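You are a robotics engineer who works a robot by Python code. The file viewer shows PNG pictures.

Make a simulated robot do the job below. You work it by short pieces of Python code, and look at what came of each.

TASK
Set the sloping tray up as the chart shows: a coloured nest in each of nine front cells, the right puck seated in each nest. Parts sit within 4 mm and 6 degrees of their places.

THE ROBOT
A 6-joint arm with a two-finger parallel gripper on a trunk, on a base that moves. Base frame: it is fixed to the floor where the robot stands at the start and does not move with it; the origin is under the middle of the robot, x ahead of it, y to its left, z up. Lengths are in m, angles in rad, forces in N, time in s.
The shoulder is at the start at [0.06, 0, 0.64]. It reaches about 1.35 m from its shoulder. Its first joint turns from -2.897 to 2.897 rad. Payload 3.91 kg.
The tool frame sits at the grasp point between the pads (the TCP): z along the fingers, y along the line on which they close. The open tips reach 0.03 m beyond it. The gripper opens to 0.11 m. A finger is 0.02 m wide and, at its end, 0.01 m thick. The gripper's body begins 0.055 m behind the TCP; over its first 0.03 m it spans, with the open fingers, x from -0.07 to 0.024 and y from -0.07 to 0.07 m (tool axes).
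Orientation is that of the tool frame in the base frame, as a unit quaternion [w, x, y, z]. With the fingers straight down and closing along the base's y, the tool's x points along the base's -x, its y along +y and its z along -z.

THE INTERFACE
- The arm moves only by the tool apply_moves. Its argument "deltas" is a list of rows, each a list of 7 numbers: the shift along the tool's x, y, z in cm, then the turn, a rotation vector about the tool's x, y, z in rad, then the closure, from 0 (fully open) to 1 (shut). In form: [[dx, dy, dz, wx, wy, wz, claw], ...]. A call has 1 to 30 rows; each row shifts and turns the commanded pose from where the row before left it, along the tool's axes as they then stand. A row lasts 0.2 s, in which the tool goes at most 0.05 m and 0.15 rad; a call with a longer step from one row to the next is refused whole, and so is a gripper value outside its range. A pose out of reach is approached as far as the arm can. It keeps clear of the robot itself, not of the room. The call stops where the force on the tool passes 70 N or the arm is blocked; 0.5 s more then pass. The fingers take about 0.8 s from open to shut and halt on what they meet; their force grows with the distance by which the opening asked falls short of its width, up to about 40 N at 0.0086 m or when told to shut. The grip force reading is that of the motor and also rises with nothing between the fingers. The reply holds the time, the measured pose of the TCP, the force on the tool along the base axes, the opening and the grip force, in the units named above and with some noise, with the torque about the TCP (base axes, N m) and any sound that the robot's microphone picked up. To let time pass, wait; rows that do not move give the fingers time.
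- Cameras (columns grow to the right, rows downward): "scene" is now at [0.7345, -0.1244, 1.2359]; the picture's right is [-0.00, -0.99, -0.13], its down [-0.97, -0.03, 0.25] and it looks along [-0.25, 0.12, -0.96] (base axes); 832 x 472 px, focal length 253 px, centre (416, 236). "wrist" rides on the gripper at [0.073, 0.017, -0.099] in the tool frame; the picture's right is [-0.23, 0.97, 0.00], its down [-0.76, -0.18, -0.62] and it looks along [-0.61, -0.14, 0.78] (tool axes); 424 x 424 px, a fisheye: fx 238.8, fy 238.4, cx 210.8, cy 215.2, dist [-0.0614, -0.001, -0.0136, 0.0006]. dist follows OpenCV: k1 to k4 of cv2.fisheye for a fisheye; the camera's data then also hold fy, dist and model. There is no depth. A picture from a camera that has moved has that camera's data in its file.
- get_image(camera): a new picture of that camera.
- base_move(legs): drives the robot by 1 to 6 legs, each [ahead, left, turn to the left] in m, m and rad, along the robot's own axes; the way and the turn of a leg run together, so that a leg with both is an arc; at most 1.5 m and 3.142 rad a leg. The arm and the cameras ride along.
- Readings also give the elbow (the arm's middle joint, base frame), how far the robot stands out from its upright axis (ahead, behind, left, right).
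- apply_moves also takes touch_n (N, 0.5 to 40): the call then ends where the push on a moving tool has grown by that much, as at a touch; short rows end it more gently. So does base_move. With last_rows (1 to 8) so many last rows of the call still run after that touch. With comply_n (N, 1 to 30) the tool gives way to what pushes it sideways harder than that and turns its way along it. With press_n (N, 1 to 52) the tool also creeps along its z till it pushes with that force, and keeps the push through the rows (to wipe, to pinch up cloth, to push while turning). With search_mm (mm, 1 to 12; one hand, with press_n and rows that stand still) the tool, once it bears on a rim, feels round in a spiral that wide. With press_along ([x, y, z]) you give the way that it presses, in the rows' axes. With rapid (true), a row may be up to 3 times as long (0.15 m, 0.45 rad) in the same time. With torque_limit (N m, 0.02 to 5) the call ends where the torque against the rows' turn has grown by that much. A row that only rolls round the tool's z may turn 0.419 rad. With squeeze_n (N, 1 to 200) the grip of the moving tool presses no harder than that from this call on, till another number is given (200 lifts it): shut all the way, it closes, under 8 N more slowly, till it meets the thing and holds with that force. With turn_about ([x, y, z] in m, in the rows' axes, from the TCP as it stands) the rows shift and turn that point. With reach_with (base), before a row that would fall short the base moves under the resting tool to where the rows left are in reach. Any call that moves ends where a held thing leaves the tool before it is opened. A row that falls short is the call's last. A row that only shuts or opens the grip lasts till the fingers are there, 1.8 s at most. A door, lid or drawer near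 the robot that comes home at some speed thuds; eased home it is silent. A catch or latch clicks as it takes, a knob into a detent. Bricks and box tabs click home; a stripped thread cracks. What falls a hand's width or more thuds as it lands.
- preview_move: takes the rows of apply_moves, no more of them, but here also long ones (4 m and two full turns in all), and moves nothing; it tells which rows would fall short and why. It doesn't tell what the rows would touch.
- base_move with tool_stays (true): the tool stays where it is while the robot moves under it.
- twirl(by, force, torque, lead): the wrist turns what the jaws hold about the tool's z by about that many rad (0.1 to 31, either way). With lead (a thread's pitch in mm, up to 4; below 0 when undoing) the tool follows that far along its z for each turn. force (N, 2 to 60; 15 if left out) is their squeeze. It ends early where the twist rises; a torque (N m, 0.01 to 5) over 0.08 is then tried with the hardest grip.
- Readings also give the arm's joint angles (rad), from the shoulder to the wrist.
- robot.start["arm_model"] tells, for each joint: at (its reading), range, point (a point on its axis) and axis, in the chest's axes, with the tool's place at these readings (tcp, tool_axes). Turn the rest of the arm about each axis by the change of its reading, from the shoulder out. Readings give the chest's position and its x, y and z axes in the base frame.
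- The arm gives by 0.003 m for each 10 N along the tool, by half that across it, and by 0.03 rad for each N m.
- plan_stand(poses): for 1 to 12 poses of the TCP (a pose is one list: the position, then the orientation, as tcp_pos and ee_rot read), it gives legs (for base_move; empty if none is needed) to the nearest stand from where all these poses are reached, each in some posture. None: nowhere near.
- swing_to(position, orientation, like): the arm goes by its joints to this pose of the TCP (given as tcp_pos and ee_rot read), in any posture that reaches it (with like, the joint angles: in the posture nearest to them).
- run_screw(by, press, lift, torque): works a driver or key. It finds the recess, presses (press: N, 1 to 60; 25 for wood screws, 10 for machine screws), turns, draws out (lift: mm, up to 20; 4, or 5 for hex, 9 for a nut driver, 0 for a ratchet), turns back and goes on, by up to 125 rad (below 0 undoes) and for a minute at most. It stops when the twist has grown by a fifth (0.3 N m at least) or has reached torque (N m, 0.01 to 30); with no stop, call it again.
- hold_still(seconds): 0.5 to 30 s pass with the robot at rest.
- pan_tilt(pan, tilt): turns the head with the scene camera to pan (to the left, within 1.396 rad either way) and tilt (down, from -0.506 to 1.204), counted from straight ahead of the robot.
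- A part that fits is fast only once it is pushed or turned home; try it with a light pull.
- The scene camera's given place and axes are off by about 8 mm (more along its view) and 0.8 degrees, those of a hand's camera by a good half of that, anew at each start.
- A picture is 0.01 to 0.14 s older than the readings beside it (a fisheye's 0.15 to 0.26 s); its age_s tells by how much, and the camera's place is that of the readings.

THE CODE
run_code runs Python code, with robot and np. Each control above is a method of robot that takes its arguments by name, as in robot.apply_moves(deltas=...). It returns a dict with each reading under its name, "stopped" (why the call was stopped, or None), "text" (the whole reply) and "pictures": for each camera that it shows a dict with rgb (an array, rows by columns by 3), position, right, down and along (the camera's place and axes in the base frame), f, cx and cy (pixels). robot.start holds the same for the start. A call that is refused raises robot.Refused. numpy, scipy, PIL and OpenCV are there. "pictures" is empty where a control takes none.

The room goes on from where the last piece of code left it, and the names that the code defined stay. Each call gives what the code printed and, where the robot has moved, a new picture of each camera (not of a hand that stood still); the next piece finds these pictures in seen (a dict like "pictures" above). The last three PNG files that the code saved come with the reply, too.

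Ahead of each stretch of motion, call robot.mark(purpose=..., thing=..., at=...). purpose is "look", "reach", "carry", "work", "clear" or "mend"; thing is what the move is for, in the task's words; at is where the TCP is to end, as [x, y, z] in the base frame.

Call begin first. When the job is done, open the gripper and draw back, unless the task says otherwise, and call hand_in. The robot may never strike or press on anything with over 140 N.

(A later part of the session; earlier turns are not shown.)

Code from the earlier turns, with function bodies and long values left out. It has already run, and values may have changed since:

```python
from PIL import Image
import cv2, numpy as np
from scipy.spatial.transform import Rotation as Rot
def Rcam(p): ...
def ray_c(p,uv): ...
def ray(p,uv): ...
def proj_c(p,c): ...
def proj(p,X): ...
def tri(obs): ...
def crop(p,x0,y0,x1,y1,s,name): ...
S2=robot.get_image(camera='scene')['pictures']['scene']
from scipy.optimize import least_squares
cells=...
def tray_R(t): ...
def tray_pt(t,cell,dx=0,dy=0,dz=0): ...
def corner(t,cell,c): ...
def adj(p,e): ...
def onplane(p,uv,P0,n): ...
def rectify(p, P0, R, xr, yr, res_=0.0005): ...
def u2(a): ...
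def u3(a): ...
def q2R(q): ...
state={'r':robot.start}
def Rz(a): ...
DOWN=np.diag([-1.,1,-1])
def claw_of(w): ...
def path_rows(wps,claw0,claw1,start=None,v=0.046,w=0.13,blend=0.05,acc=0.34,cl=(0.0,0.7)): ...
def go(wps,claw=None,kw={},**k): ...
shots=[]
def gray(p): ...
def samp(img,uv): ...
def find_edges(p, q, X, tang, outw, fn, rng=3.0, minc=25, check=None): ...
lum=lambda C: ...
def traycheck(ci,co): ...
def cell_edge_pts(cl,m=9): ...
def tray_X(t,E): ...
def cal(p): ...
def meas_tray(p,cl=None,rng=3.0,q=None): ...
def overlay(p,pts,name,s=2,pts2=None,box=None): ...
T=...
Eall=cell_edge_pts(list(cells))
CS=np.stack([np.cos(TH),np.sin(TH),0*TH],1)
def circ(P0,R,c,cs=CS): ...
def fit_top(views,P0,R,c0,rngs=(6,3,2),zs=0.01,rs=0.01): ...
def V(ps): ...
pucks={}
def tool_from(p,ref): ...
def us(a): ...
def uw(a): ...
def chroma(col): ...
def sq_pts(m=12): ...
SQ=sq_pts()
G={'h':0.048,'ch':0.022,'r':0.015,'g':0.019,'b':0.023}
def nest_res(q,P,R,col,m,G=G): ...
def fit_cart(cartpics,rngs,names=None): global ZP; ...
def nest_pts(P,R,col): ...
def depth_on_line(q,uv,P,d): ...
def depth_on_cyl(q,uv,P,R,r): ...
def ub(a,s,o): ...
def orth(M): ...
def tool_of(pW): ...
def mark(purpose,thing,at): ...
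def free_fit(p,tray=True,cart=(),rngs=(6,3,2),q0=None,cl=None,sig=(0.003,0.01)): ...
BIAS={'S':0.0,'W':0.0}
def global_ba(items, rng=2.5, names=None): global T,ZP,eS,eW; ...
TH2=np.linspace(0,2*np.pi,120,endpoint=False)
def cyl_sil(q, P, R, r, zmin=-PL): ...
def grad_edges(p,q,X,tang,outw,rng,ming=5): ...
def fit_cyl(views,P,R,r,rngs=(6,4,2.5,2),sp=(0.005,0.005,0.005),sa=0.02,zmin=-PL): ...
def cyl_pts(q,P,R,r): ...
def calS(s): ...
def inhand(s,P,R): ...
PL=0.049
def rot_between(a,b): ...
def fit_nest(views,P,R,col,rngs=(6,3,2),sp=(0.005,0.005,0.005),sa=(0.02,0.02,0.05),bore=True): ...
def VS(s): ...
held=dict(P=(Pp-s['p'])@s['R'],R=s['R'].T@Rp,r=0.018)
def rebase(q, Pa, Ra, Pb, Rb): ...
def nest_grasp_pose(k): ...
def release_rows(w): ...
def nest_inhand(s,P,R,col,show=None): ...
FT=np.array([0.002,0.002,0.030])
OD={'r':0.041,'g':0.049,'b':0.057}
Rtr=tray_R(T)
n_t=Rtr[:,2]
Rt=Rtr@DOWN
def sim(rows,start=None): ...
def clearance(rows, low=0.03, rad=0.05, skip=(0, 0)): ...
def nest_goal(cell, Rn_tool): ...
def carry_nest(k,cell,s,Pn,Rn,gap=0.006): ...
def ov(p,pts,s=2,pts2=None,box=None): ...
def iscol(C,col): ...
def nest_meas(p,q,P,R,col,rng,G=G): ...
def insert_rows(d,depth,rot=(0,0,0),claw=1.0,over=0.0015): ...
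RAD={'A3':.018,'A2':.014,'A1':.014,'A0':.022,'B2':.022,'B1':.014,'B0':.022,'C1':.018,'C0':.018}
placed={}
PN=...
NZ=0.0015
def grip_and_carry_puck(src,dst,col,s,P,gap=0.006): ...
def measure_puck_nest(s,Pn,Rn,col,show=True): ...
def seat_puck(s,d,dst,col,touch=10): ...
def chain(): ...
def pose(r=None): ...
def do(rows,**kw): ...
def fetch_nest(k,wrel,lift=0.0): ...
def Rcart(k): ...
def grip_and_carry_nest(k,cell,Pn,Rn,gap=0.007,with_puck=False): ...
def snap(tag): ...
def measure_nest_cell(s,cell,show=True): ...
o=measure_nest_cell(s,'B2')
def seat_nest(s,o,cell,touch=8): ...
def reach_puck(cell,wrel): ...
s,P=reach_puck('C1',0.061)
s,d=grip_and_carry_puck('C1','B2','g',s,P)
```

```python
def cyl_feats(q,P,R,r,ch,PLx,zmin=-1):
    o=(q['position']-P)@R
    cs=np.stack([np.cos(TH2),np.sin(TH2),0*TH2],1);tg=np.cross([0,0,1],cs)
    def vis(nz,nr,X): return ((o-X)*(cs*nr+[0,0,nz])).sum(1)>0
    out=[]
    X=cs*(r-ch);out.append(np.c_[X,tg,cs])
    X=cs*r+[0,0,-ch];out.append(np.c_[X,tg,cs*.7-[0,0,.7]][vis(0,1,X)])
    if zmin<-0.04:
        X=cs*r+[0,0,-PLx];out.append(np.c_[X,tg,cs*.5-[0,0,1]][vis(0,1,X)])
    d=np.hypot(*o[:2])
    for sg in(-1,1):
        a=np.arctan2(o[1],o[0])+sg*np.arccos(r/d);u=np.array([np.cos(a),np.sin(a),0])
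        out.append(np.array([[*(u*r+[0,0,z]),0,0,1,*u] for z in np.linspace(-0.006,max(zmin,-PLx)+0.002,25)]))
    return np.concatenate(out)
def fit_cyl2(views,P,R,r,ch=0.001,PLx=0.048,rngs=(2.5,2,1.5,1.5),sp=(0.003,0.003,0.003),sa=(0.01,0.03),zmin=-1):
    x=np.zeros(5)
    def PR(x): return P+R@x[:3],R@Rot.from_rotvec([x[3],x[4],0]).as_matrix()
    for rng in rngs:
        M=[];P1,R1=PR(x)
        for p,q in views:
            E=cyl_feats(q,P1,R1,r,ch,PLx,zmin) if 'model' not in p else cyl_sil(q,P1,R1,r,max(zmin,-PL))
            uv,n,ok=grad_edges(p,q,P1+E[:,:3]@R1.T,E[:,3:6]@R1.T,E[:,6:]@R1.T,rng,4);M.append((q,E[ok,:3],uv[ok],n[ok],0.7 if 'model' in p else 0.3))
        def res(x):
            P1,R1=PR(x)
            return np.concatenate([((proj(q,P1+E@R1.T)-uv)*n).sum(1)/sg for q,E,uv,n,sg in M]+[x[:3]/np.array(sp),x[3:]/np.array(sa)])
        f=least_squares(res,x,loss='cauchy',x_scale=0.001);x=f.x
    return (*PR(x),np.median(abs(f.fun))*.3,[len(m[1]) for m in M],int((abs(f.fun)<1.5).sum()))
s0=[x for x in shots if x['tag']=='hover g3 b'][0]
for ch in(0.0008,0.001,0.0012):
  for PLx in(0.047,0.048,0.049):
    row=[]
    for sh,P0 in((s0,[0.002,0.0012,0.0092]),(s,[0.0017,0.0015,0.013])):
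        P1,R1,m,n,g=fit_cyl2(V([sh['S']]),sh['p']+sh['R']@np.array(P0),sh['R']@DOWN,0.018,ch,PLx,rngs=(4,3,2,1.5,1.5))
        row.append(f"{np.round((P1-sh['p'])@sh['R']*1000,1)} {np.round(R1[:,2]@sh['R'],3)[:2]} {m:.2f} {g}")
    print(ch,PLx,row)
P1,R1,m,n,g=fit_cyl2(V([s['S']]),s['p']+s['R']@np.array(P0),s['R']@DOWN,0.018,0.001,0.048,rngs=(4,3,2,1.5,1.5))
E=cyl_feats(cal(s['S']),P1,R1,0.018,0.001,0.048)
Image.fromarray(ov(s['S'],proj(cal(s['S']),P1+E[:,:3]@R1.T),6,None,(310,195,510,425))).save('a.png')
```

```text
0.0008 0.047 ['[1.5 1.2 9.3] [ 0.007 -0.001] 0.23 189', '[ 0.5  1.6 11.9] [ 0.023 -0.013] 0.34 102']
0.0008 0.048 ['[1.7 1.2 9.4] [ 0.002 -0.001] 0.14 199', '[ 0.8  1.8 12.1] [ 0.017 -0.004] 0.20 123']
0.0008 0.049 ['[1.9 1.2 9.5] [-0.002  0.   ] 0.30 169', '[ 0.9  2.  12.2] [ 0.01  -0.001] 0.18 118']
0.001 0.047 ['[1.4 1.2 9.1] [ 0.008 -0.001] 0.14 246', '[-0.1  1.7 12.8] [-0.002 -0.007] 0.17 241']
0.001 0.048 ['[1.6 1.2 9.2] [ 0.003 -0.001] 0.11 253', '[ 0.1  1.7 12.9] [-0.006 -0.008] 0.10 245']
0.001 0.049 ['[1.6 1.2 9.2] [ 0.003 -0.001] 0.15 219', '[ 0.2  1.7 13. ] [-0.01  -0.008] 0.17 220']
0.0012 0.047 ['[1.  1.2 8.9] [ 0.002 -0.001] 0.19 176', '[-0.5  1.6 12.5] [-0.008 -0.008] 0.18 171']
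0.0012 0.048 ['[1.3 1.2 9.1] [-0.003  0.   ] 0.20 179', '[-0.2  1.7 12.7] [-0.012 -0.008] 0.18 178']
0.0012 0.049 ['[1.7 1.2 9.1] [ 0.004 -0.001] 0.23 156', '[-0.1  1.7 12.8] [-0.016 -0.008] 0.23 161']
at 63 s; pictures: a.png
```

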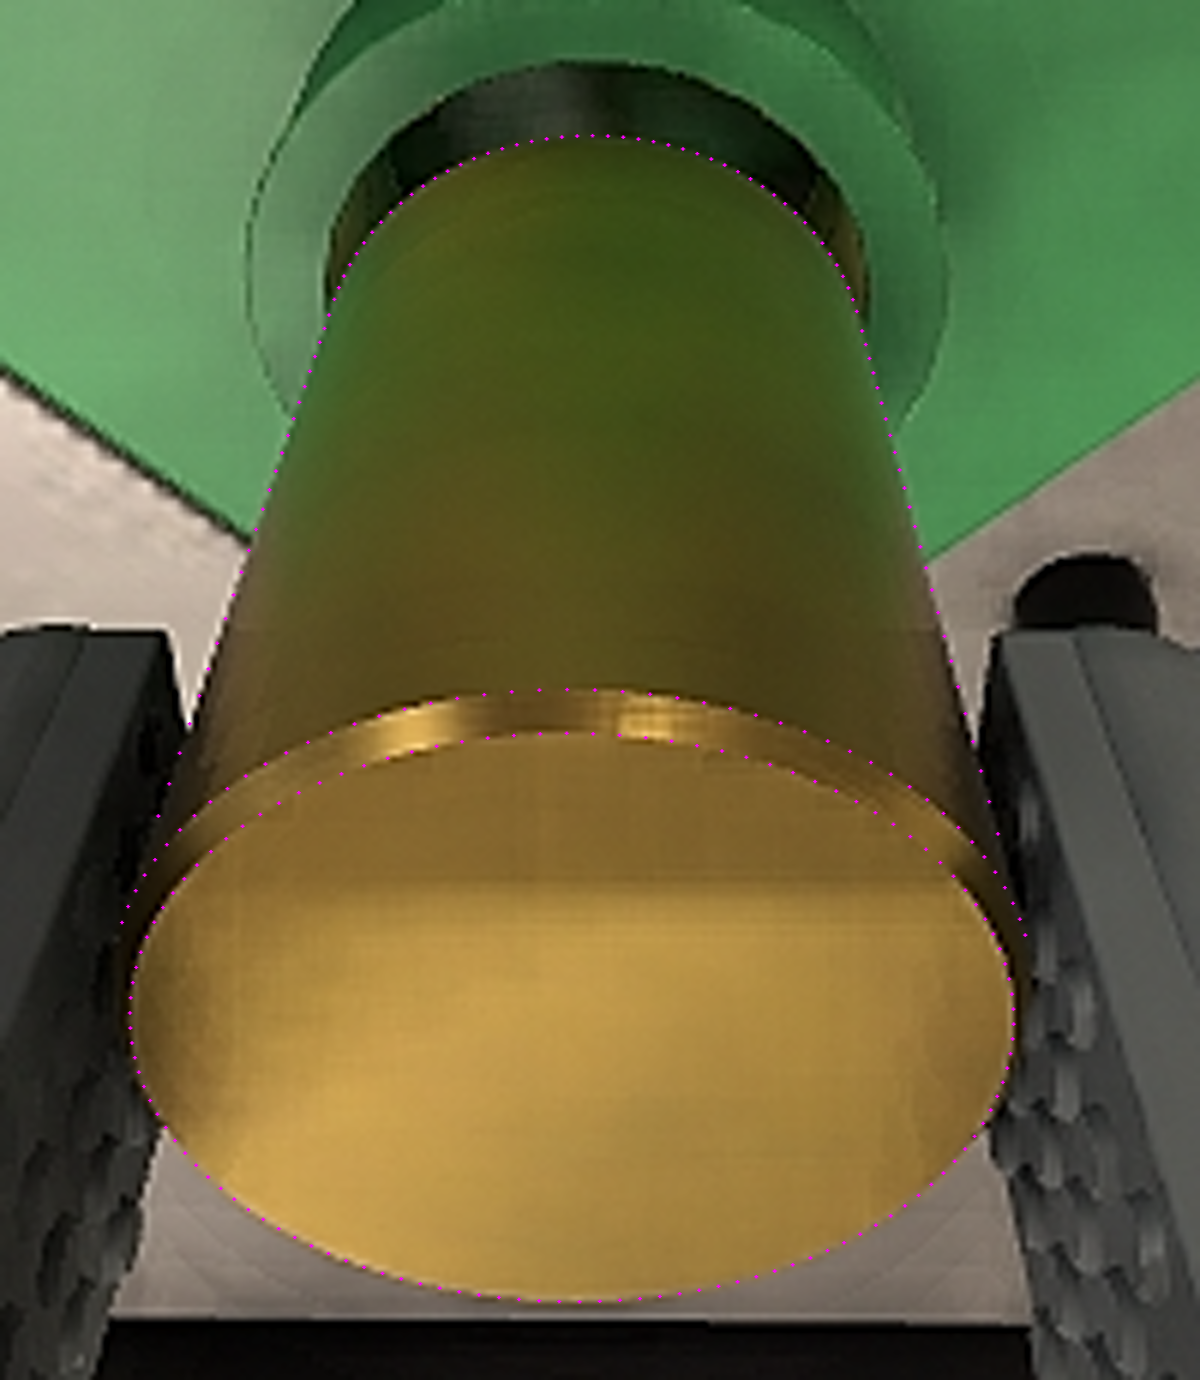

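```python
from scipy.ndimage import gaussian_filter
def grads(p):
    if '_gx' not in p:
        g=gray(p);p['_gx']=gaussian_filter(g,(1,1,0),order=(0,1,0));p['_gy']=gaussian_filter(g,(1,1,0),order=(1,0,0))
    return p['_gx'],p['_gy']
def search(p,q,P,R,E,span,step):
    gx,gy=grads(p);X=P+E[:,:3]@R.T;uv=proj(q,X);t=proj(q,X+E[:,3:6]@R.T*1e-4)-uv;t/=np.linalg.norm(t,axis=1)[:,None];n=np.stack([-t[:,1],t[:,0]],1)
    D=np.stack(np.meshgrid(*[np.arange(-a,a+1e-9,step) for a in span],indexing='ij'),-1).reshape(-1,3)@R.T
    U=proj(q,(X[None]+D[:,None]).reshape(-1,3)).reshape(len(D),len(X),2).astype(np.float32)
    a=cv2.remap(gx,U[...,0],U[...,1],cv2.INTER_LINEAR);b=cv2.remap(gy,U[...,0],U[...,1],cv2.INTER_LINEAR)
    sc=np.sqrt(np.minimum(np.linalg.norm(a*n[None,:,0,None]+b*n[None,:,1,None],axis=-1),20)).mean(1)
    return P+D[sc.argmax()]
def find_puck(p,q,P,R,r,span=(0.003,0.003,0.003),zmin=-1,sa=(0.004,0.006)):
    E=cyl_feats(q,P,R,r,0.001,0.048,zmin);P=search(p,q,P,R,E,span,0.0003 if max(span)<0.0035 else 0.0004)
    return fit_cyl2([(p,q)],P,R,r,rngs=(2.5,2,1.5),sp=(0.001,)*3,sa=sa,zmin=zmin)
def draw_puck(p,q,P,R,r,zmin=-1): return proj(q,P+cyl_feats(q,P,R,r,0.001,0.048,zmin)[:,:3]@R.T)
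def measure_puck_nest(s,Pn,Rn,col,show=True):
    vS=V([s['S']]);vW=V([s['W']])
    P1,R1,m2,n2=fit_nest(vS,Pn,Rn,col,rngs=(6,3,2),sp=(0.002,0.002,0.001),sa=(0.002,0.002,0.02))
    P2,R2,m3,n3=fit_nest(vW,P1,R1,col,rngs=(4,2.5,2),sp=(0.002,0.002,0.001),sa=(0.002,0.002,0.003))
    vW=[(s['W'],rebase(vW[0][1],P2,R2,P1,R1))]
    print('nest',P1,round(m2,2),n2,'W diff',np.round((P2-P1)@s['R']*1000,2),round(m3,2),n3)
    Pp,Rp,m,n,g=find_puck(*vS[0],s['p']+s['R']@held['P'],s['R']@held['R'],held['r'])
    b=Pp-Rp[:,2]*0.049;d=(b-P1-R1[:,2]*0.017)@s['R'];w=np.cross(Rp[:,2],R1[:,2])@s['R']
    held.update(P=(Pp-s['p'])@s['R'],R=s['R'].T@Rp)
    print('bottom rel bore (tool axes, mm)',np.round(d*1000,2),'turn',np.round(w,4),round(m,2),n,g,'top in hand',np.round(held['P']*1000,1),np.round(held['R'][:2,2],3))
    if show:
        ims=[ov(vS[0][0],draw_puck(*vS[0],Pp,Rp,held['r']),2,proj(vS[0][1],nest_pts(P1,R1,col)),(230,50,610,450)),ov(s['W'],proj(vW[0][1],cyl_pts(vW[0][1],Pp,Rp,held['r'])),4,proj(vW[0][1],nest_pts(P1,R1,col)),(120,55,320,255))]
        Image.fromarray(np.concatenate(ims,1)).save('a.png')
    return (d,w,R1[:,2]@s['R']),P1,R1
held.update(R=DOWN.copy())
dw,Pn,Rn=measure_puck_nest(s,tray_pt(T,'B2',*placed['B2'],0.002),Rtr@Rz(np.pi/4),'g')
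```

```text
nest [0.693   0.01204 0.91953] 0.1 [(37, 24)] W diff [ 1.05 -1.1  -0.49] 0.17 [(32, 24)]
bottom rel bore (tool axes, mm) [ 0.96 -0.07 -7.37] turn [ 0.015  -0.0416  0.0002] 0.1 [252] 244 top in hand [ 0.1  1.7 12.9] [-0.006 -0.008]
at 63 s; pictures: a.png
```

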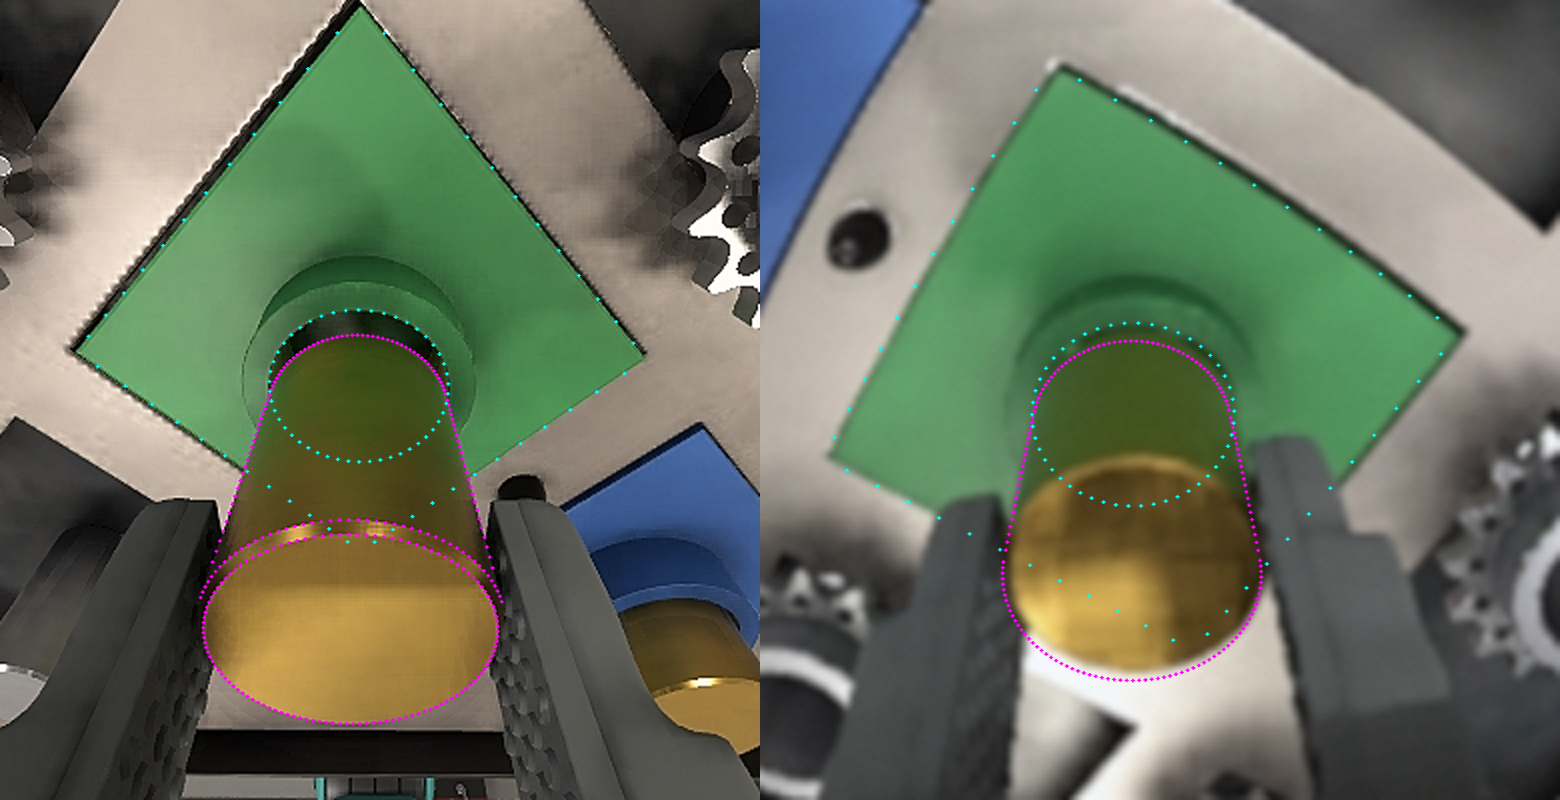

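```python
def insert_rows2(d,w,axis,pt,depth,over=0.0012,claw=1.0):
    # pt: the part's bottom centre, d: its offset from the mouth, axis: seat's up axis; all in tool axes
    a=-np.array(axis)/np.linalg.norm(axis);gap=-d@a;lat=d+gap*a;z=max(0,min(0.002,gap-0.004))
    Rw=Rot.from_rotvec(w).as_matrix();sh=pt-lat+a*z-Rw@pt
    rows=[[*(sh*100),*w,claw]];a2=Rw.T@a;tot=gap+depth+over
    while z<tot-1e-6:
        st=0.0025 if z<gap+0.001 else (0.005 if z<tot-0.009 else 0.0025)
        st=min(st,tot-z);rows.append([*(a2*st*100),0,0,0,claw]);z+=st
    return [[float(v) for v in r_] for r_ in rows]
def seat_puck(s,dw,dst,col,touch=10):
    d,w,ax=dw;z0=s['p'].copy()
    if np.linalg.norm(w)<0.008:w=w*0
    rows=insert_rows2(d,w,ax,held['P']-held['R'][:,2]*0.049,0.0275)
    mark('work','seat the '+state['thing']+' in its nest',sim(rows)[-1][0])
    r=do(rows,touch_n=touch)
    s=snap('seated '+dst);print('moved',np.round((s['p']-z0)@s['R']*1000,1),'wanted',np.round((-d+[0,0,0.0275])*1000,1))
    Pp,Rp,m,n,g=find_puck(s['S'],cal(s['S']),s['p']+s['R']@held['P'],s['R']@held['R'],held['r'],zmin=-0.018)
    print('puck top in cell',np.round((Pp-tray_pt(T,dst))@Rtr*1000,1),np.round(Rp[:,2]@Rtr,3),round(m,2),n,g)
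    return s
def reach_puck(cell,wrel):
    c=pucks[cell];tgt=tray_pt(T,cell,c[0],c[1],0.0365-0.017)-Rt@FT;p0,Ra=pose()
    mark('clear',state['thing'],p0+n_t*0.06)
    do(release_rows(wrel))
    h0=(p0-T[:3])@n_t;H=0.03+0.043+0.027
    mark('reach',PN[cell],tgt)
    go([(p0+n_t*(H-h0),Ra,0.025),(tgt+n_t*(H-(tgt-T[:3])@n_t),Rt,0.022),(tgt,Rt)],claw=claw_of(2*c[3]+0.024),v=0.042,acc=0.3)
    s=snap('at puck '+cell);print(s['p']-tgt,Rot.from_matrix(Rt.T@s['R']).as_rotvec())
    q=cal(s['S']);P,R,m,n,g=find_puck(s['S'],q,tray_pt(T,cell,c[0],c[1],0.0365),Rtr,c[3],span=(0.007,0.007,0.0016))
    print('puck top in tool',np.round((P-s['p'])@s['R']*1000,1),'in cell',np.round((P-tray_pt(T,cell))@Rtr*1000,1),round(m,2),n,g)
    Image.fromarray(ov(s['S'],draw_puck(s['S'],q,P,R,c[3]),2,None,(230,150,610,472))).save('a.png')
    return s,P
def grip_and_carry_puck(src,dst,col,s,P,gap=0.007):
    r_=RAD[src];off=(P-s['p'])@s['R']-[0.001,0.0014,0.013]
    rows=[[0.]*6+[1.0]]
    if np.linalg.norm(off[:2])>0.0025: rows=[[float(off[0]*100),float(off[1]*100),0,0,0,0,claw_of(2*r_+0.014)]]+rows
    r=do(rows)
    assert abs(r['gripper_width']-2*r_)<0.004
    s=snap('grip puck '+src)
    P,R,m,n,g=find_puck(s['S'],cal(s['S']),P,Rtr,r_)
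    held.clear();held.update(P=(P-s['p'])@s['R'],R=s['R'].T@R,r=r_);print('held',np.round(held['P']*1000,1),held['R'][:,2],round(m,2),n,g)
    Rg=Rt
    off=placed.get(dst,np.zeros(2))
    tgt=tray_pt(T,dst,off[0],off[1],NZ+0.017+gap)-Rg@(held['P']+[0,0,0.049])
    p0,Ra=pose();H=held['P'][2]+0.05+0.043+0.025
    dist=np.linalg.norm(tgt-p0)
    if dist<0.15: H-=0.012
    state['thing']=PN[src]
    mark('carry',PN[src]+' to its nest',tgt-n_t*(0.027+gap))
    go([(p0+n_t*(H-(p0-T[:3])@n_t),Ra,0.025),(tgt+n_t*(H-(tgt-T[:3])@n_t),Rg,0.025),(tgt,Rg)],v=0.04 if dist<0.2 else 0.046)
    s=snap('puck above '+dst);print(s['p']-tgt,Rot.from_matrix(Rg.T@s['R']).as_rotvec())
    dw,Pn,Rn=measure_puck_nest(s,tray_pt(T,dst,off[0],off[1],NZ),Rtr@Rz(np.pi/4),col)
    print('nest in cell',np.round((Pn-tray_pt(T,dst))@Rtr*1000,1),np.round(np.degrees(Rot.from_matrix((Rtr@Rz(np.pi/4)).T@Rn).as_rotvec()),2))
    return s,dw
NZ=0.002
s=seat_puck(s,dw,'B2','g')
```

```text
t 65.0 pos [0.686, 0.0114, 0.9723] q [0.061, -0.001, 0.998, -0.003] F [-3.3, 0.3, 3.2] Tq [-0.06, 0.04, 0.03] w 0.0361 gf 40.1 stop None rows 11
moved [ 1.4  1.1 32.9] wanted [-1.   0.1 34.9]
puck top in cell [ 0.6 -1.3 42.7] [0.002 0.    1.   ] 0.1 [204] 191
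at 65 s; pictures: scene, wrist
```

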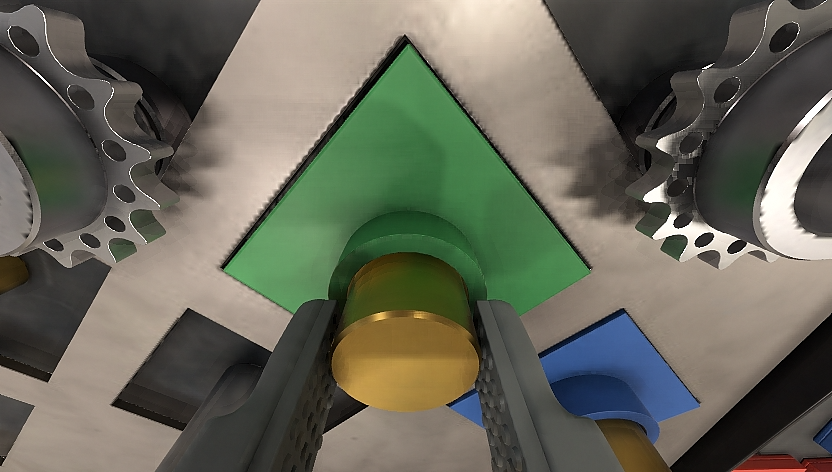

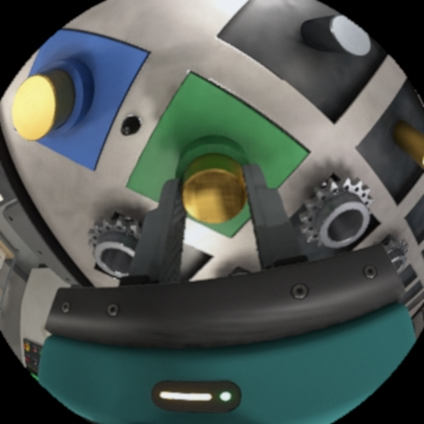

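```python
k='r1';s,Pn,Rn=fetch_nest(k,0.052)
```

```text
17 clear (0.036, 0.131)
t 66.5 pos [0.6868, 0.0115, 0.9734] q [0.061, -0.001, 0.998, -0.003] F [0.0, 0.0, 0.3] Tq [0.04, 0.01, -0.02] w 0.052 gf 0.2 stop None rows 1
  > mean force: [-0.07, 0.01, -1.66]
t 70.9 pos [0.3129, -0.4333, 0.8493] q [0.0, 0.375, 0.927, 0.001] F [0.2, -0.3, -1.4] Tq [0.0, 0.01, -0.01] w 0.062 gf 0.0 stop None rows 17
[ 0.00067 -0.00042 -0.0009 ] [-0.00227  0.00175  0.00259]
nest in tool [ 3.2  1.8 32. ] 0.38 [(41, 48)]
at 71 s; pictures: scene, wrist
```

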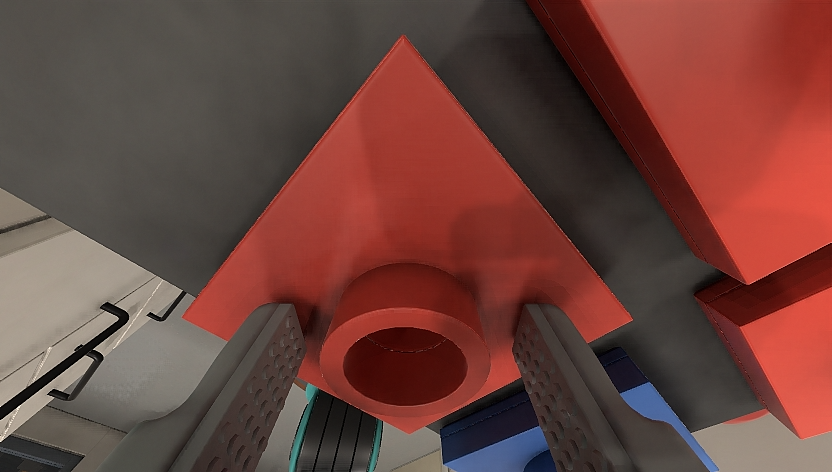

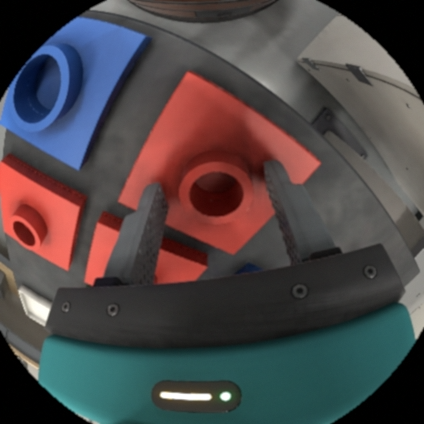

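```python
_fit_nest=fit_nest
def nest_E(col):
    c=np.c_[CS*G[col]+[0,0,G['ch']],np.cross([0,0,1],CS),CS];a=SQ.copy();a[:,:3]*=G['h'];return np.r_[a,c]
def fit_nest(views,P,R,col,rngs=(6,3,2),**k):
    if max(rngs)>=10 and 'model' not in views[0][0]:
        P=search(*views[0],P,R,nest_E(col),(0.003,0.003,0.0024),0.0003);rngs=(4,2.5,2)
    return _fit_nest(views,P,R,col,rngs=rngs,**k)
s,o=grip_and_carry_nest(k,'C1',Pn,Rn)
```

```text
t 71.9 pos [0.3132, -0.4336, 0.8491] q [-0.001, 0.375, 0.927, 0.001] F [0.3, 0.3, 0.0] Tq [0.07, -0.03, -0.03] w 0.0409 gf 39.4 stop None rows 1
  > mean force: [0.11, 0.17, 0.5]
held [ 3.3  1.2 31.7] [-0.00462  0.00306 -0.99998] 0.25 [(39, 48)]
24 clear (0.037, 0.138)
t 78.0 pos [0.7793, 0.2859, 0.9822] q [0.065, 0.002, 0.998, 0.001] F [-0.2, 0.5, -2.5] Tq [0.01, -0.01, -0.04] w 0.0409 gf 39.7 stop None rows 24
[-0.00096 -0.00021  0.00108] [ 0.0021  -0.0031   0.00395]
S cam [-0.8 -0.2  0.3 -0.  -0.3  0.5] 0.28 97 | bottom rel cell mouth [-0.75  1.16 -7.8 ] turn needed [-0.0007  0.003  -0.0042] 0.22 [(40, 48)] in hand [ 1.9  2.6 32. ]
W cam [ 1.5 -0.5 -1.1 -3.3 -0.  -3.1] 0.24 112 | bottom rel cell mouth [-0.45  2.67 -8.56] turn needed [-0.0033  0.0059 -0.0018] 0.23 [(37, 48)] in hand [ 2.3  4.1 31.3]
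at 78 s; pictures: scene, wrist, S.png, W.png
```

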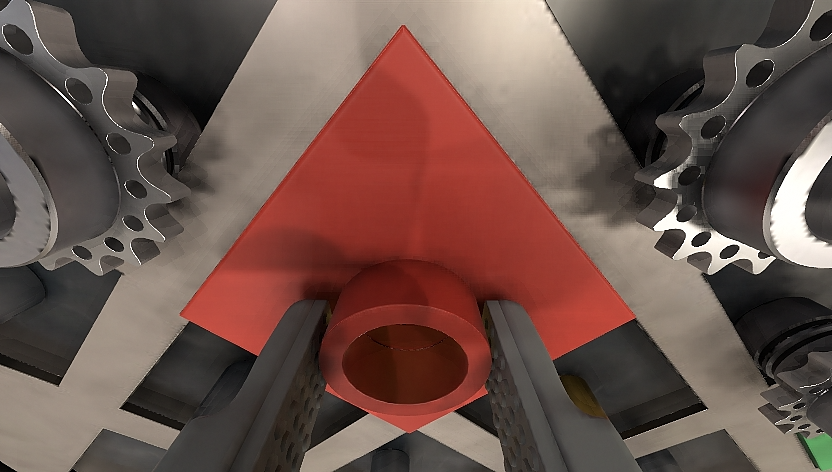

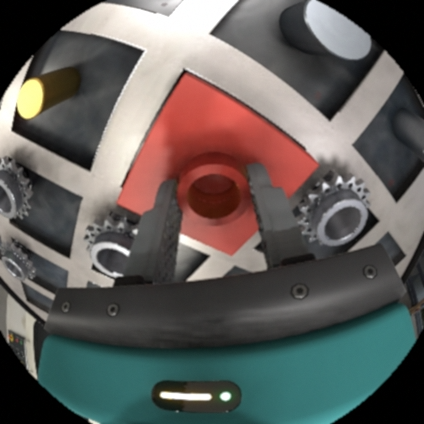

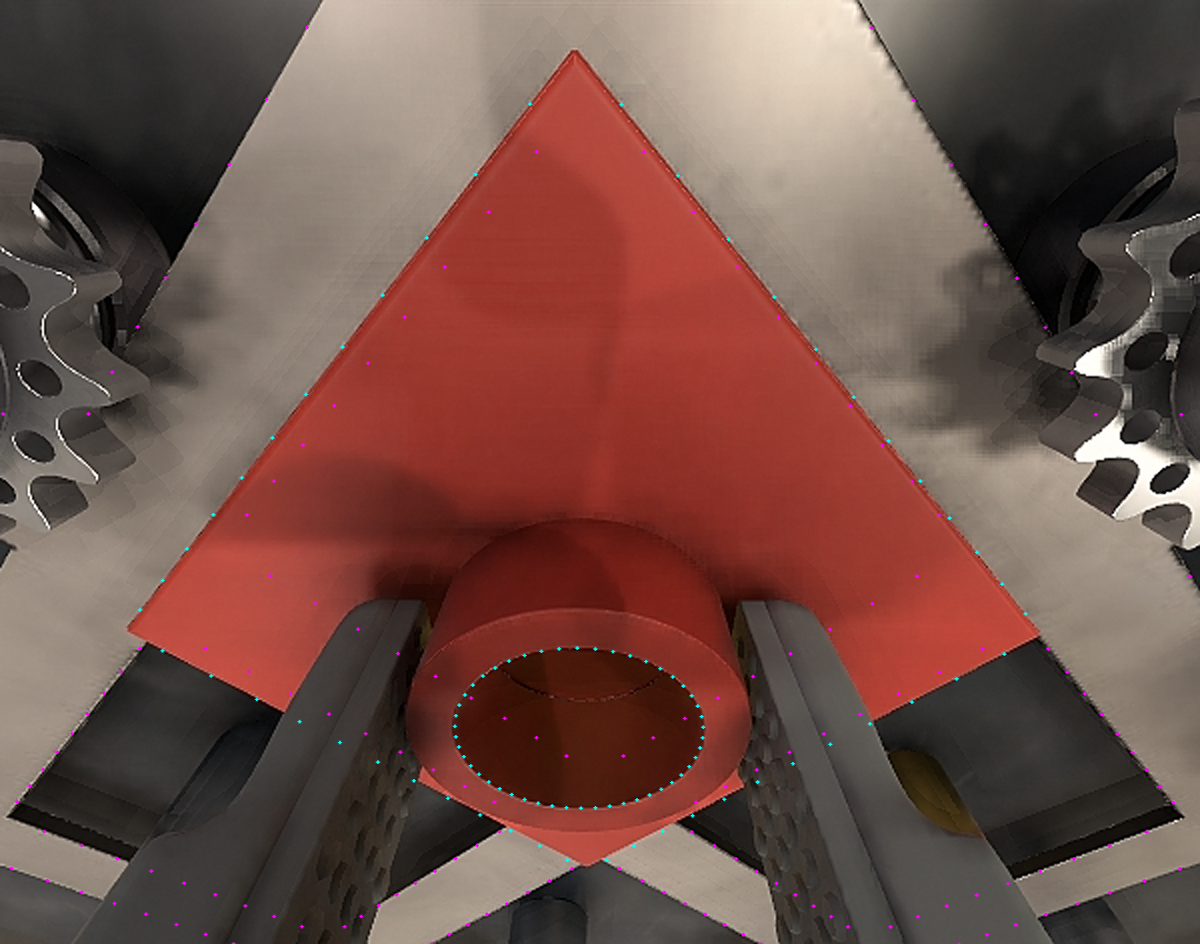

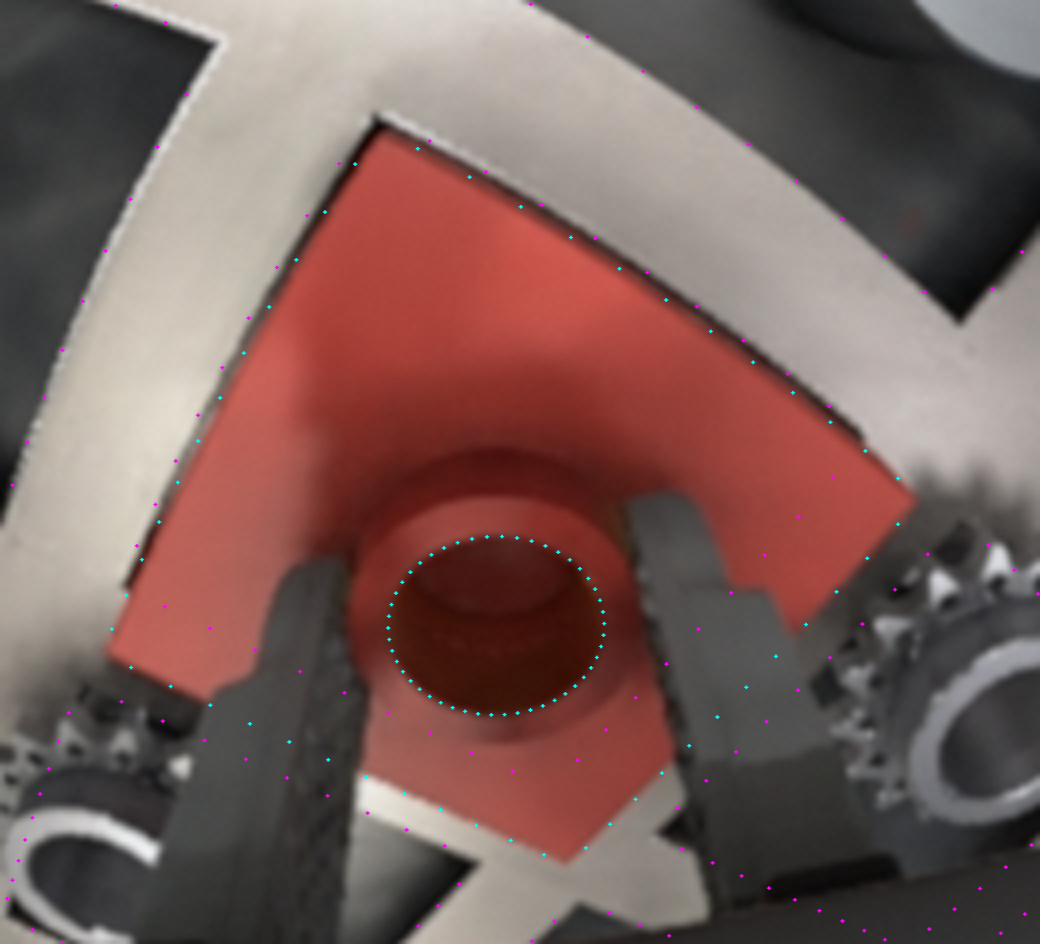

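```python
def cell_offsets(p,cl=None):
    q,e,m,n=free_fit(p,True,(),rngs=(3,2),sig=(0.0005,0.001),cl=cl);print('cam',np.round(e*1000,2),round(m,2),n)
    for c in cl or cells:
        E,uv,nn=meas_tray(p,[c],3.0,q)
        if len(E)<10: continue
        X=onplane(q,uv,T[:3],n_t);X0=tray_X(T,E);dd=(((X-X0)@Rtr)[:,:2]*E[:,6:8]).sum(1)*1000
        o=[]
        for sx,sy in((1,1),(-1,-1),(1,-1),(-1,1)):
            mk=(np.sign(E[:,6])==sx)&(np.sign(E[:,7])==sy);o.append(f"({sx:+d},{sy:+d}) {np.median(dd[mk]):+.2f}/{mk.sum()}" if mk.sum()>2 else ' '*15)
        print(c,*o)
sh=[x for x in shots if x['tag']=='at puck C1'][0]
cell_offsets(sh['S']);cell_offsets(sh['W']);cell_offsets(s['S']);cell_offsets(S2)
```

```text
cam [-0.65 -0.39  0.4   0.14 -1.04  1.91] 0.3 121
A1 (+1,+1) -0.18/5                 (+1,-1) -0.20/5                
B1 (+1,+1) -0.06/6                 (+1,-1) -0.03/9 (-1,+1) +0.04/8
B0 (+1,+1) -0.25/9 (-1,-1) -0.45/8 (+1,-1) -0.00/6                
C1 (+1,+1) -0.31/9 (-1,-1) -0.28/4 (+1,-1) -0.01/8 (-1,+1) -0.36/3
cam [ 0.17 -1.25  0.15 -0.59 -1.03  4.86] 0.23 126
B1 (+1,+1) -0.30/9                 (+1,-1) -0.13/9 (-1,+1) -0.09/4
B0 (+1,+1) +0.09/5 (-1,-1) -0.31/3 (+1,-1) +0.10/9                
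C2 (+1,+1) -0.05/7                 (+1,-1) -0.52/7 (-1,+1) -0.87/5
C1 (+1,+1) -0.26/6 (-1,-1) -0.40/5 (+1,-1) +0.05/7 (-1,+1) +0.07/9
C0 (+1,+1) -0.56/3 (-1,-1) -0.47/5 (+1,-1) -0.52/9                
cam [-0.81 -0.26  0.36 -0.31 -0.39  0.56] 0.25 103
A2 (+1,+1) +0.03/5                 (+1,-1) -0.29/6                
A1 (+1,+1) -0.23/6                 (+1,-1) -0.13/6                
B1                 (-1,-1) -0.78/4 (+1,-1) +0.00/9 (-1,+1) +0.08/4
B0 (+1,+1) -0.23/9 (-1,-1) -0.40/7                 (-1,+1) -0.43/3
C0                 (-1,-1) -0.09/9                                
cam [-0.23 -0.07 -0.04 -0.56  0.44  0.26] 0.1 557
A3 (+1,+1) -0.02/9 (-1,-1) +0.13/6 (+1,-1) +0.03/9 (-1,+1) -0.11/9
A2 (+1,+1) +0.25/9 (-1,-1) +0.11/9 (+1,-1) +1.17/7 (-1,+1) -0.18/7
A1 (+1,+1) -0.21/9 (-1,-1) -0.15/9 (+1,-1) +0.48/9 (-1,+1) -0.30/9
A0 (+1,+1) -0.21/9 (-1,-1) -0.27/9 (+1,-1) +0.09/7 (-1,+1) -0.40/3
B2 (+1,+1) +0.18/9 (-1,-1) +0.19/9 (+1,-1) +0.24/8 (-1,+1) +0.48/7
B1 (+1,+1) -0.01/9 (-1,-1) -0.10/9 (+1,-1) +0.21/9 (-1,+1) -0.28/6
B0 (+1,+1) +0.07/8 (-1,-1) -0.23/9 (+1,-1) -0.22/9 (-1,+1) -0.34/4
C3 (+1,+1) -0.25/9 (-1,-1) +0.05/5 (+1,-1) -0.07/9 (-1,+1) -0.10/7
C2 (+1,+1) -0.29/9 (-1,-1) -0.12/9 (+1,-1) +0.46/9 (-1,+1) -0.10/4
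C1 (+1,+1) -0.39/9 (-1,-1) -0.29/9 (+1,-1) +0.01/9 (-1,+1) -0.09/5
C0 (+1,+1) -0.11/9 (-1,-1) -0.37/9 (+1,-1) -0.38/6 (-1,+1) -0.26/8
D2 (+1,+1) +0.01/9 (-1,-1) -0.06/6 (+1,-1) -0.05/9 (-1,+1) -0.01/7
D1 (+1,+1) -0.14/9 (-1,-1) -0.20/6 (+1,-1) +0.05/9 (-1,+1) -0.08/4
D0 (+1,+1) -0.23/9 (-1,-1) -0.34/6 (+1,-1) +0.32/9 (-1,+1) +0.02/3
E3                 (-1,-1) -0.03/4                 (-1,+1) +0.22/9
E2 (+1,+1) +0.23/9 (-1,-1) -0.12/9 (+1,-1) +0.01/9 (-1,+1) +0.82/9
E1 (+1,+1) -0.15/9 (-1,-1) -0.34/9 (+1,-1) +0.19/9 (-1,+1) +0.05/9
E0 (+1,+1) -0.18/9 (-1,-1) -0.31/9 (+1,-1) -0.12/9 (-1,+1) -0.04/9
at 78 s; pictures: none, as the robot has not moved
```

```python
def measure_nest_cell(s,cell,show=True):
    out=[];others=[c for c in cells if c!=cell and c not in placed]
    q,e,m,n=free_fit(s['S'],True,(),rngs=(3,2),sig=(0.0005,0.0007),cl=others)
    P,R,m2,n2=fit_nest([(s['S'],q)],s['p']+s['R']@held['P'],s['R']@held['R'],held['col'],rngs=(12,6,2.5,2),sp=(0.001,0.001,0.001),sa=(0.004,0.004,0.005))
    Rg=nest_goal(cell,held['R']);d=(P-R[:,2]*0.015-tray_pt(T,cell))@s['R'];w=Rot.from_matrix(Rg@R.T).as_rotvec()@s['R']
    print('S cam',np.round(e*1000,1),round(m,2),n,'| bottom rel cell mouth',np.round(d*1000,2),'turn needed',np.round(w,4),round(m2,2),n2,'in hand',np.round((P-s['p'])@s['R']*1000,1));out.append((d,w))
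    if show: Image.fromarray(ov(s['S'],proj(q,tray_X(T,Eall)),2,proj(q,nest_pts(P,R,held['col'])),(116,0,716,472))).save('S.png')
    # cross-check in the wrist picture: camera placed by the nest, then only shifted to fit the nearest cell edges
    qw=cal(s['W']);P2,R2,m2,n2=_fit_nest([(s['W'],qw)],P,R,held['col'],rngs=(6,3,2),sp=(0.002,0.002,0.002),sa=(0.001,0.001,0.002))
    q1=rebase(qw,P2,R2,P,R);x=np.zeros(2)
    E=cell_edge_pts(list(cells),15);X=tray_X(T,E);z=np.zeros((len(E),1))
    own=(E[:,0]==cells[cell][0])&(E[:,1]==cells[cell][1])
    keep=(np.linalg.norm(X-tray_pt(T,cell),axis=1)<0.115)&(((X-tray_pt(T,cell))@s['R'][:,0])>0.01)
    for c in placed: keep&=~((E[:,0]==cells[c][0])&(E[:,1]==cells[c][1]))|own
    E=E[keep];X=X[keep]-np.c_[E[:,6:8],0*E[:,0]]@Rtr.T*0.00015;z=z[keep];own=own[keep]
    for rng in(3,2,2):
        sft=s['R']@np.r_[x,0]
        uv,n_,ok=find_edges(s['W'],q1,X+sft,np.c_[E[:,4:6],z]@Rtr.T,np.c_[E[:,6:8],z]@Rtr.T,lambda C:C.min(-1),rng,30,lambda ci,co:(np.ptp(co,axis=-1)<50)&(co.mean(-1)>95))
        ok&=~own
        f=least_squares(lambda x:np.r_[(((proj(q1,X[ok]+s['R']@np.r_[x,0])-uv[ok])*n_[ok]).sum(1)-BIAS['W'])/0.4,x/0.002],x,loss='cauchy',x_scale=0.001);x=f.x
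    d2=d-np.r_[x,0];print('W',np.round(d2*1000,2),ok.sum(),round(np.median(abs(f.fun))*.4,2),round(m2,2),n2);out.append((d2,w))
    if show: Image.fromarray(ov(s['W'],proj(q1,X+s['R']@np.r_[x,0]),6,proj(q1,nest_pts(P,R,held['col'])),(70,20,350,200))).save('W.png')
    return out
o=measure_nest_cell(s,'C1')
```

```text
S cam [-0.8 -0.2  0.3 -0.2 -0.4  0.5] 0.27 97 | bottom rel cell mouth [-0.77  1.16 -7.79] turn needed [-0.0007  0.0029 -0.0043] 0.22 [(40, 48)] in hand [ 1.9  2.6 32.1]
W [ 0.3   2.7  -7.79] 42 0.19 0.24 [(37, 48)]
at 78 s; pictures: S.png, W.png
```

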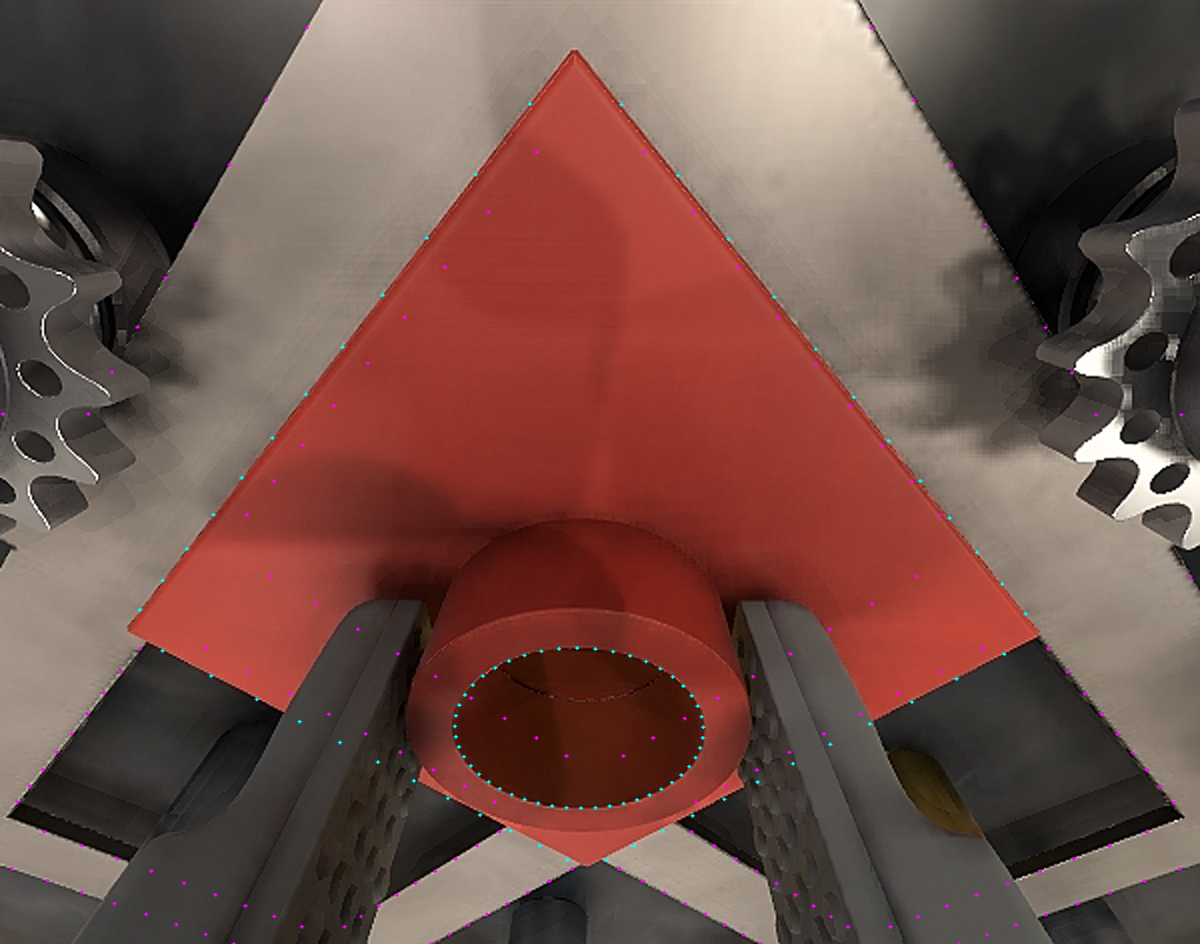

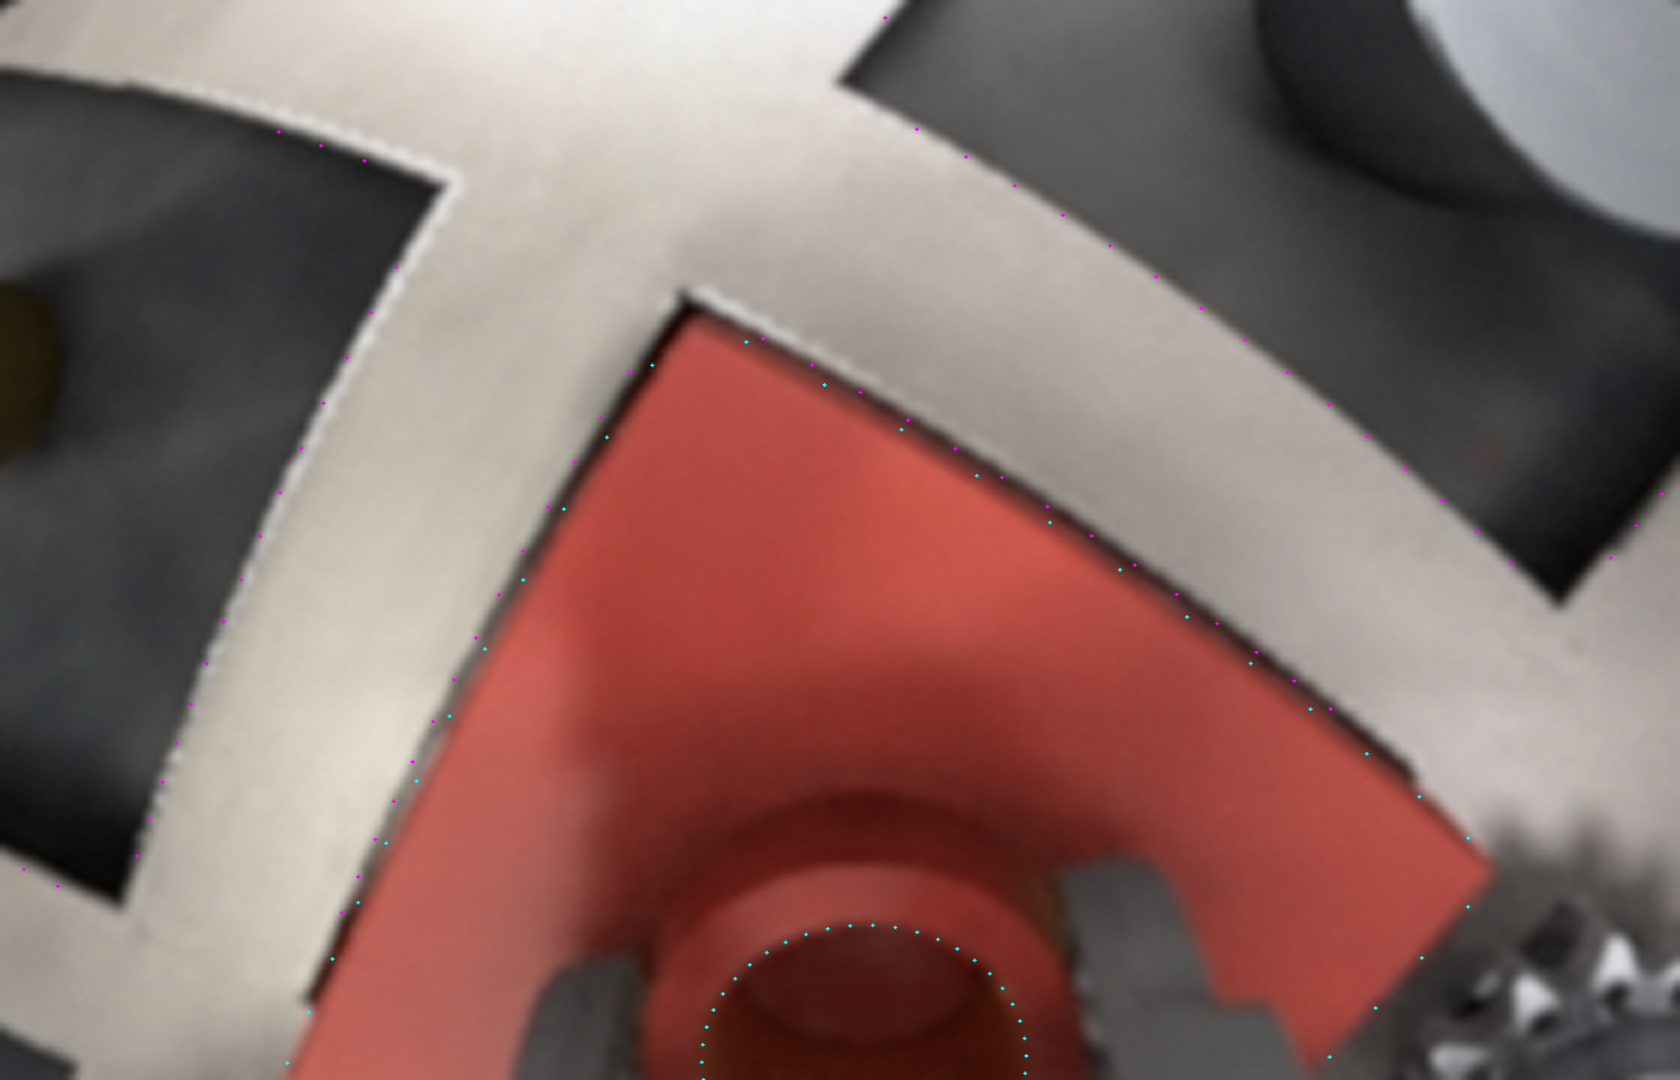

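```python
T[8]=0.0709
def nest_meas(p,q,P,R,col,rng,G=G):
    f=chroma(col);i='rgb'.index(col)
    fn=(lambda C:-(1.5*C[...,i]-0.5*C.sum(-1))*1.5) if 'model' in p else (lambda C:np.linalg.norm(C-C[:,:3].mean(1,keepdims=True),axis=-1))
    uv,n,ok=find_edges(p,q,P+G['h']*SQ[:,:3]@R.T,SQ[:,3:6]@R.T,SQ[:,6:9]@R.T,fn,rng,30,lambda ci,co:iscol(ci,col))
    X=G['h']*SQ[:,:3];o=(q['position']-P)@R
    for z in(0.003,0.009,0.017)+((0.028,0.04) if held.get('with_puck') else ()):
        Y=X+(o-X)*(z/o[2]);ok&=np.hypot(Y[:,0],Y[:,1])>OD[col]/2+0.001
    uv2,n2,ok2=find_edges(p,q,circ(P,R,[0,0,G['ch'],G[col]]),np.cross([0,0,1],CS)@R.T,CS@R.T,f,min(rng,4),15,lambda ci,co:iscol(co,col)&(f(co)>1.2*f(ci)))
    if held.get('with_puck'): ok2[:]=False
    return (SQ[ok,:3],uv[ok],n[ok]),(CS[ok2],uv2[ok2],n2[ok2])
o=measure_nest_cell(s,'C1')
for c in 'SW':
    P,R,m,n=_fit_nest(V([s[c]]),s['p']+s['R']@np.array([0.0019,0.002,0.032]),s['R']@held['R'],'r',rngs=(6,4,2.5,2),sa=(0.02,0.02,0.02))
    print(c,(P-s['p'])@s['R']*1000,Rot.from_matrix(R@(s['R']@held['R']).T).as_rotvec()@s['R'],m,n)
    q,e,m,n=free_fit(s[c],True,(),rngs=(4,3,2),sig=(0.003,0.01),cl=[x for x in cells if x!='C1' and x not in placed]);print('  tray',e*1000,m,n)
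    P,R,m,n=_fit_nest([(s[c],q)],P,R,'r',rngs=(6,4,2.5,2),sa=(0.02,0.02,0.02));print('  ',(P-R[:,2]*0.015-tray_pt(T,'C1'))@s['R']*1000,Rot.from_matrix(nest_goal('C1',held['R'])@R.T).as_rotvec()@s['R'],m)
```

```text
S cam [-0.8  0.1  0.1  1.7 -0.2  0.9] 0.13 98 | bottom rel cell mouth [-0.74  1.15 -8.08] turn needed [-0.0009  0.0045 -0.0045] 0.23 [(40, 48)] in hand [ 2.   2.6 31.8]
W [ 0.27  2.89 -8.08] 42 0.17 0.25 [(40, 47)]
S [ 1.93031  1.74184 31.65445] [-0.00144  0.0001  -0.00032] 0.22905362509077656 [(40, 48)]
  tray [-0.79173  0.18227  0.04619  2.14984 -0.28341  1.04236] 0.10762357173608682 98
   [-0.70404  1.14555 -8.11623] [-0.00087  0.00512 -0.00467] 0.23114512679720087
W [ 4.05939  2.23916 31.10088] [ 0.00061 -0.00469  0.00036] 0.21583883057024777 [(40, 46)]
  tray [ 2.00512  0.79752  0.90069 -0.19874  1.45677 -0.4988 ] 0.21960352161072924 112
   [-0.33965  2.68069 -8.56183] [-0.00198  0.00821 -0.00304] 0.2146931202291128
at 78 s; pictures: S.png, W.png
```

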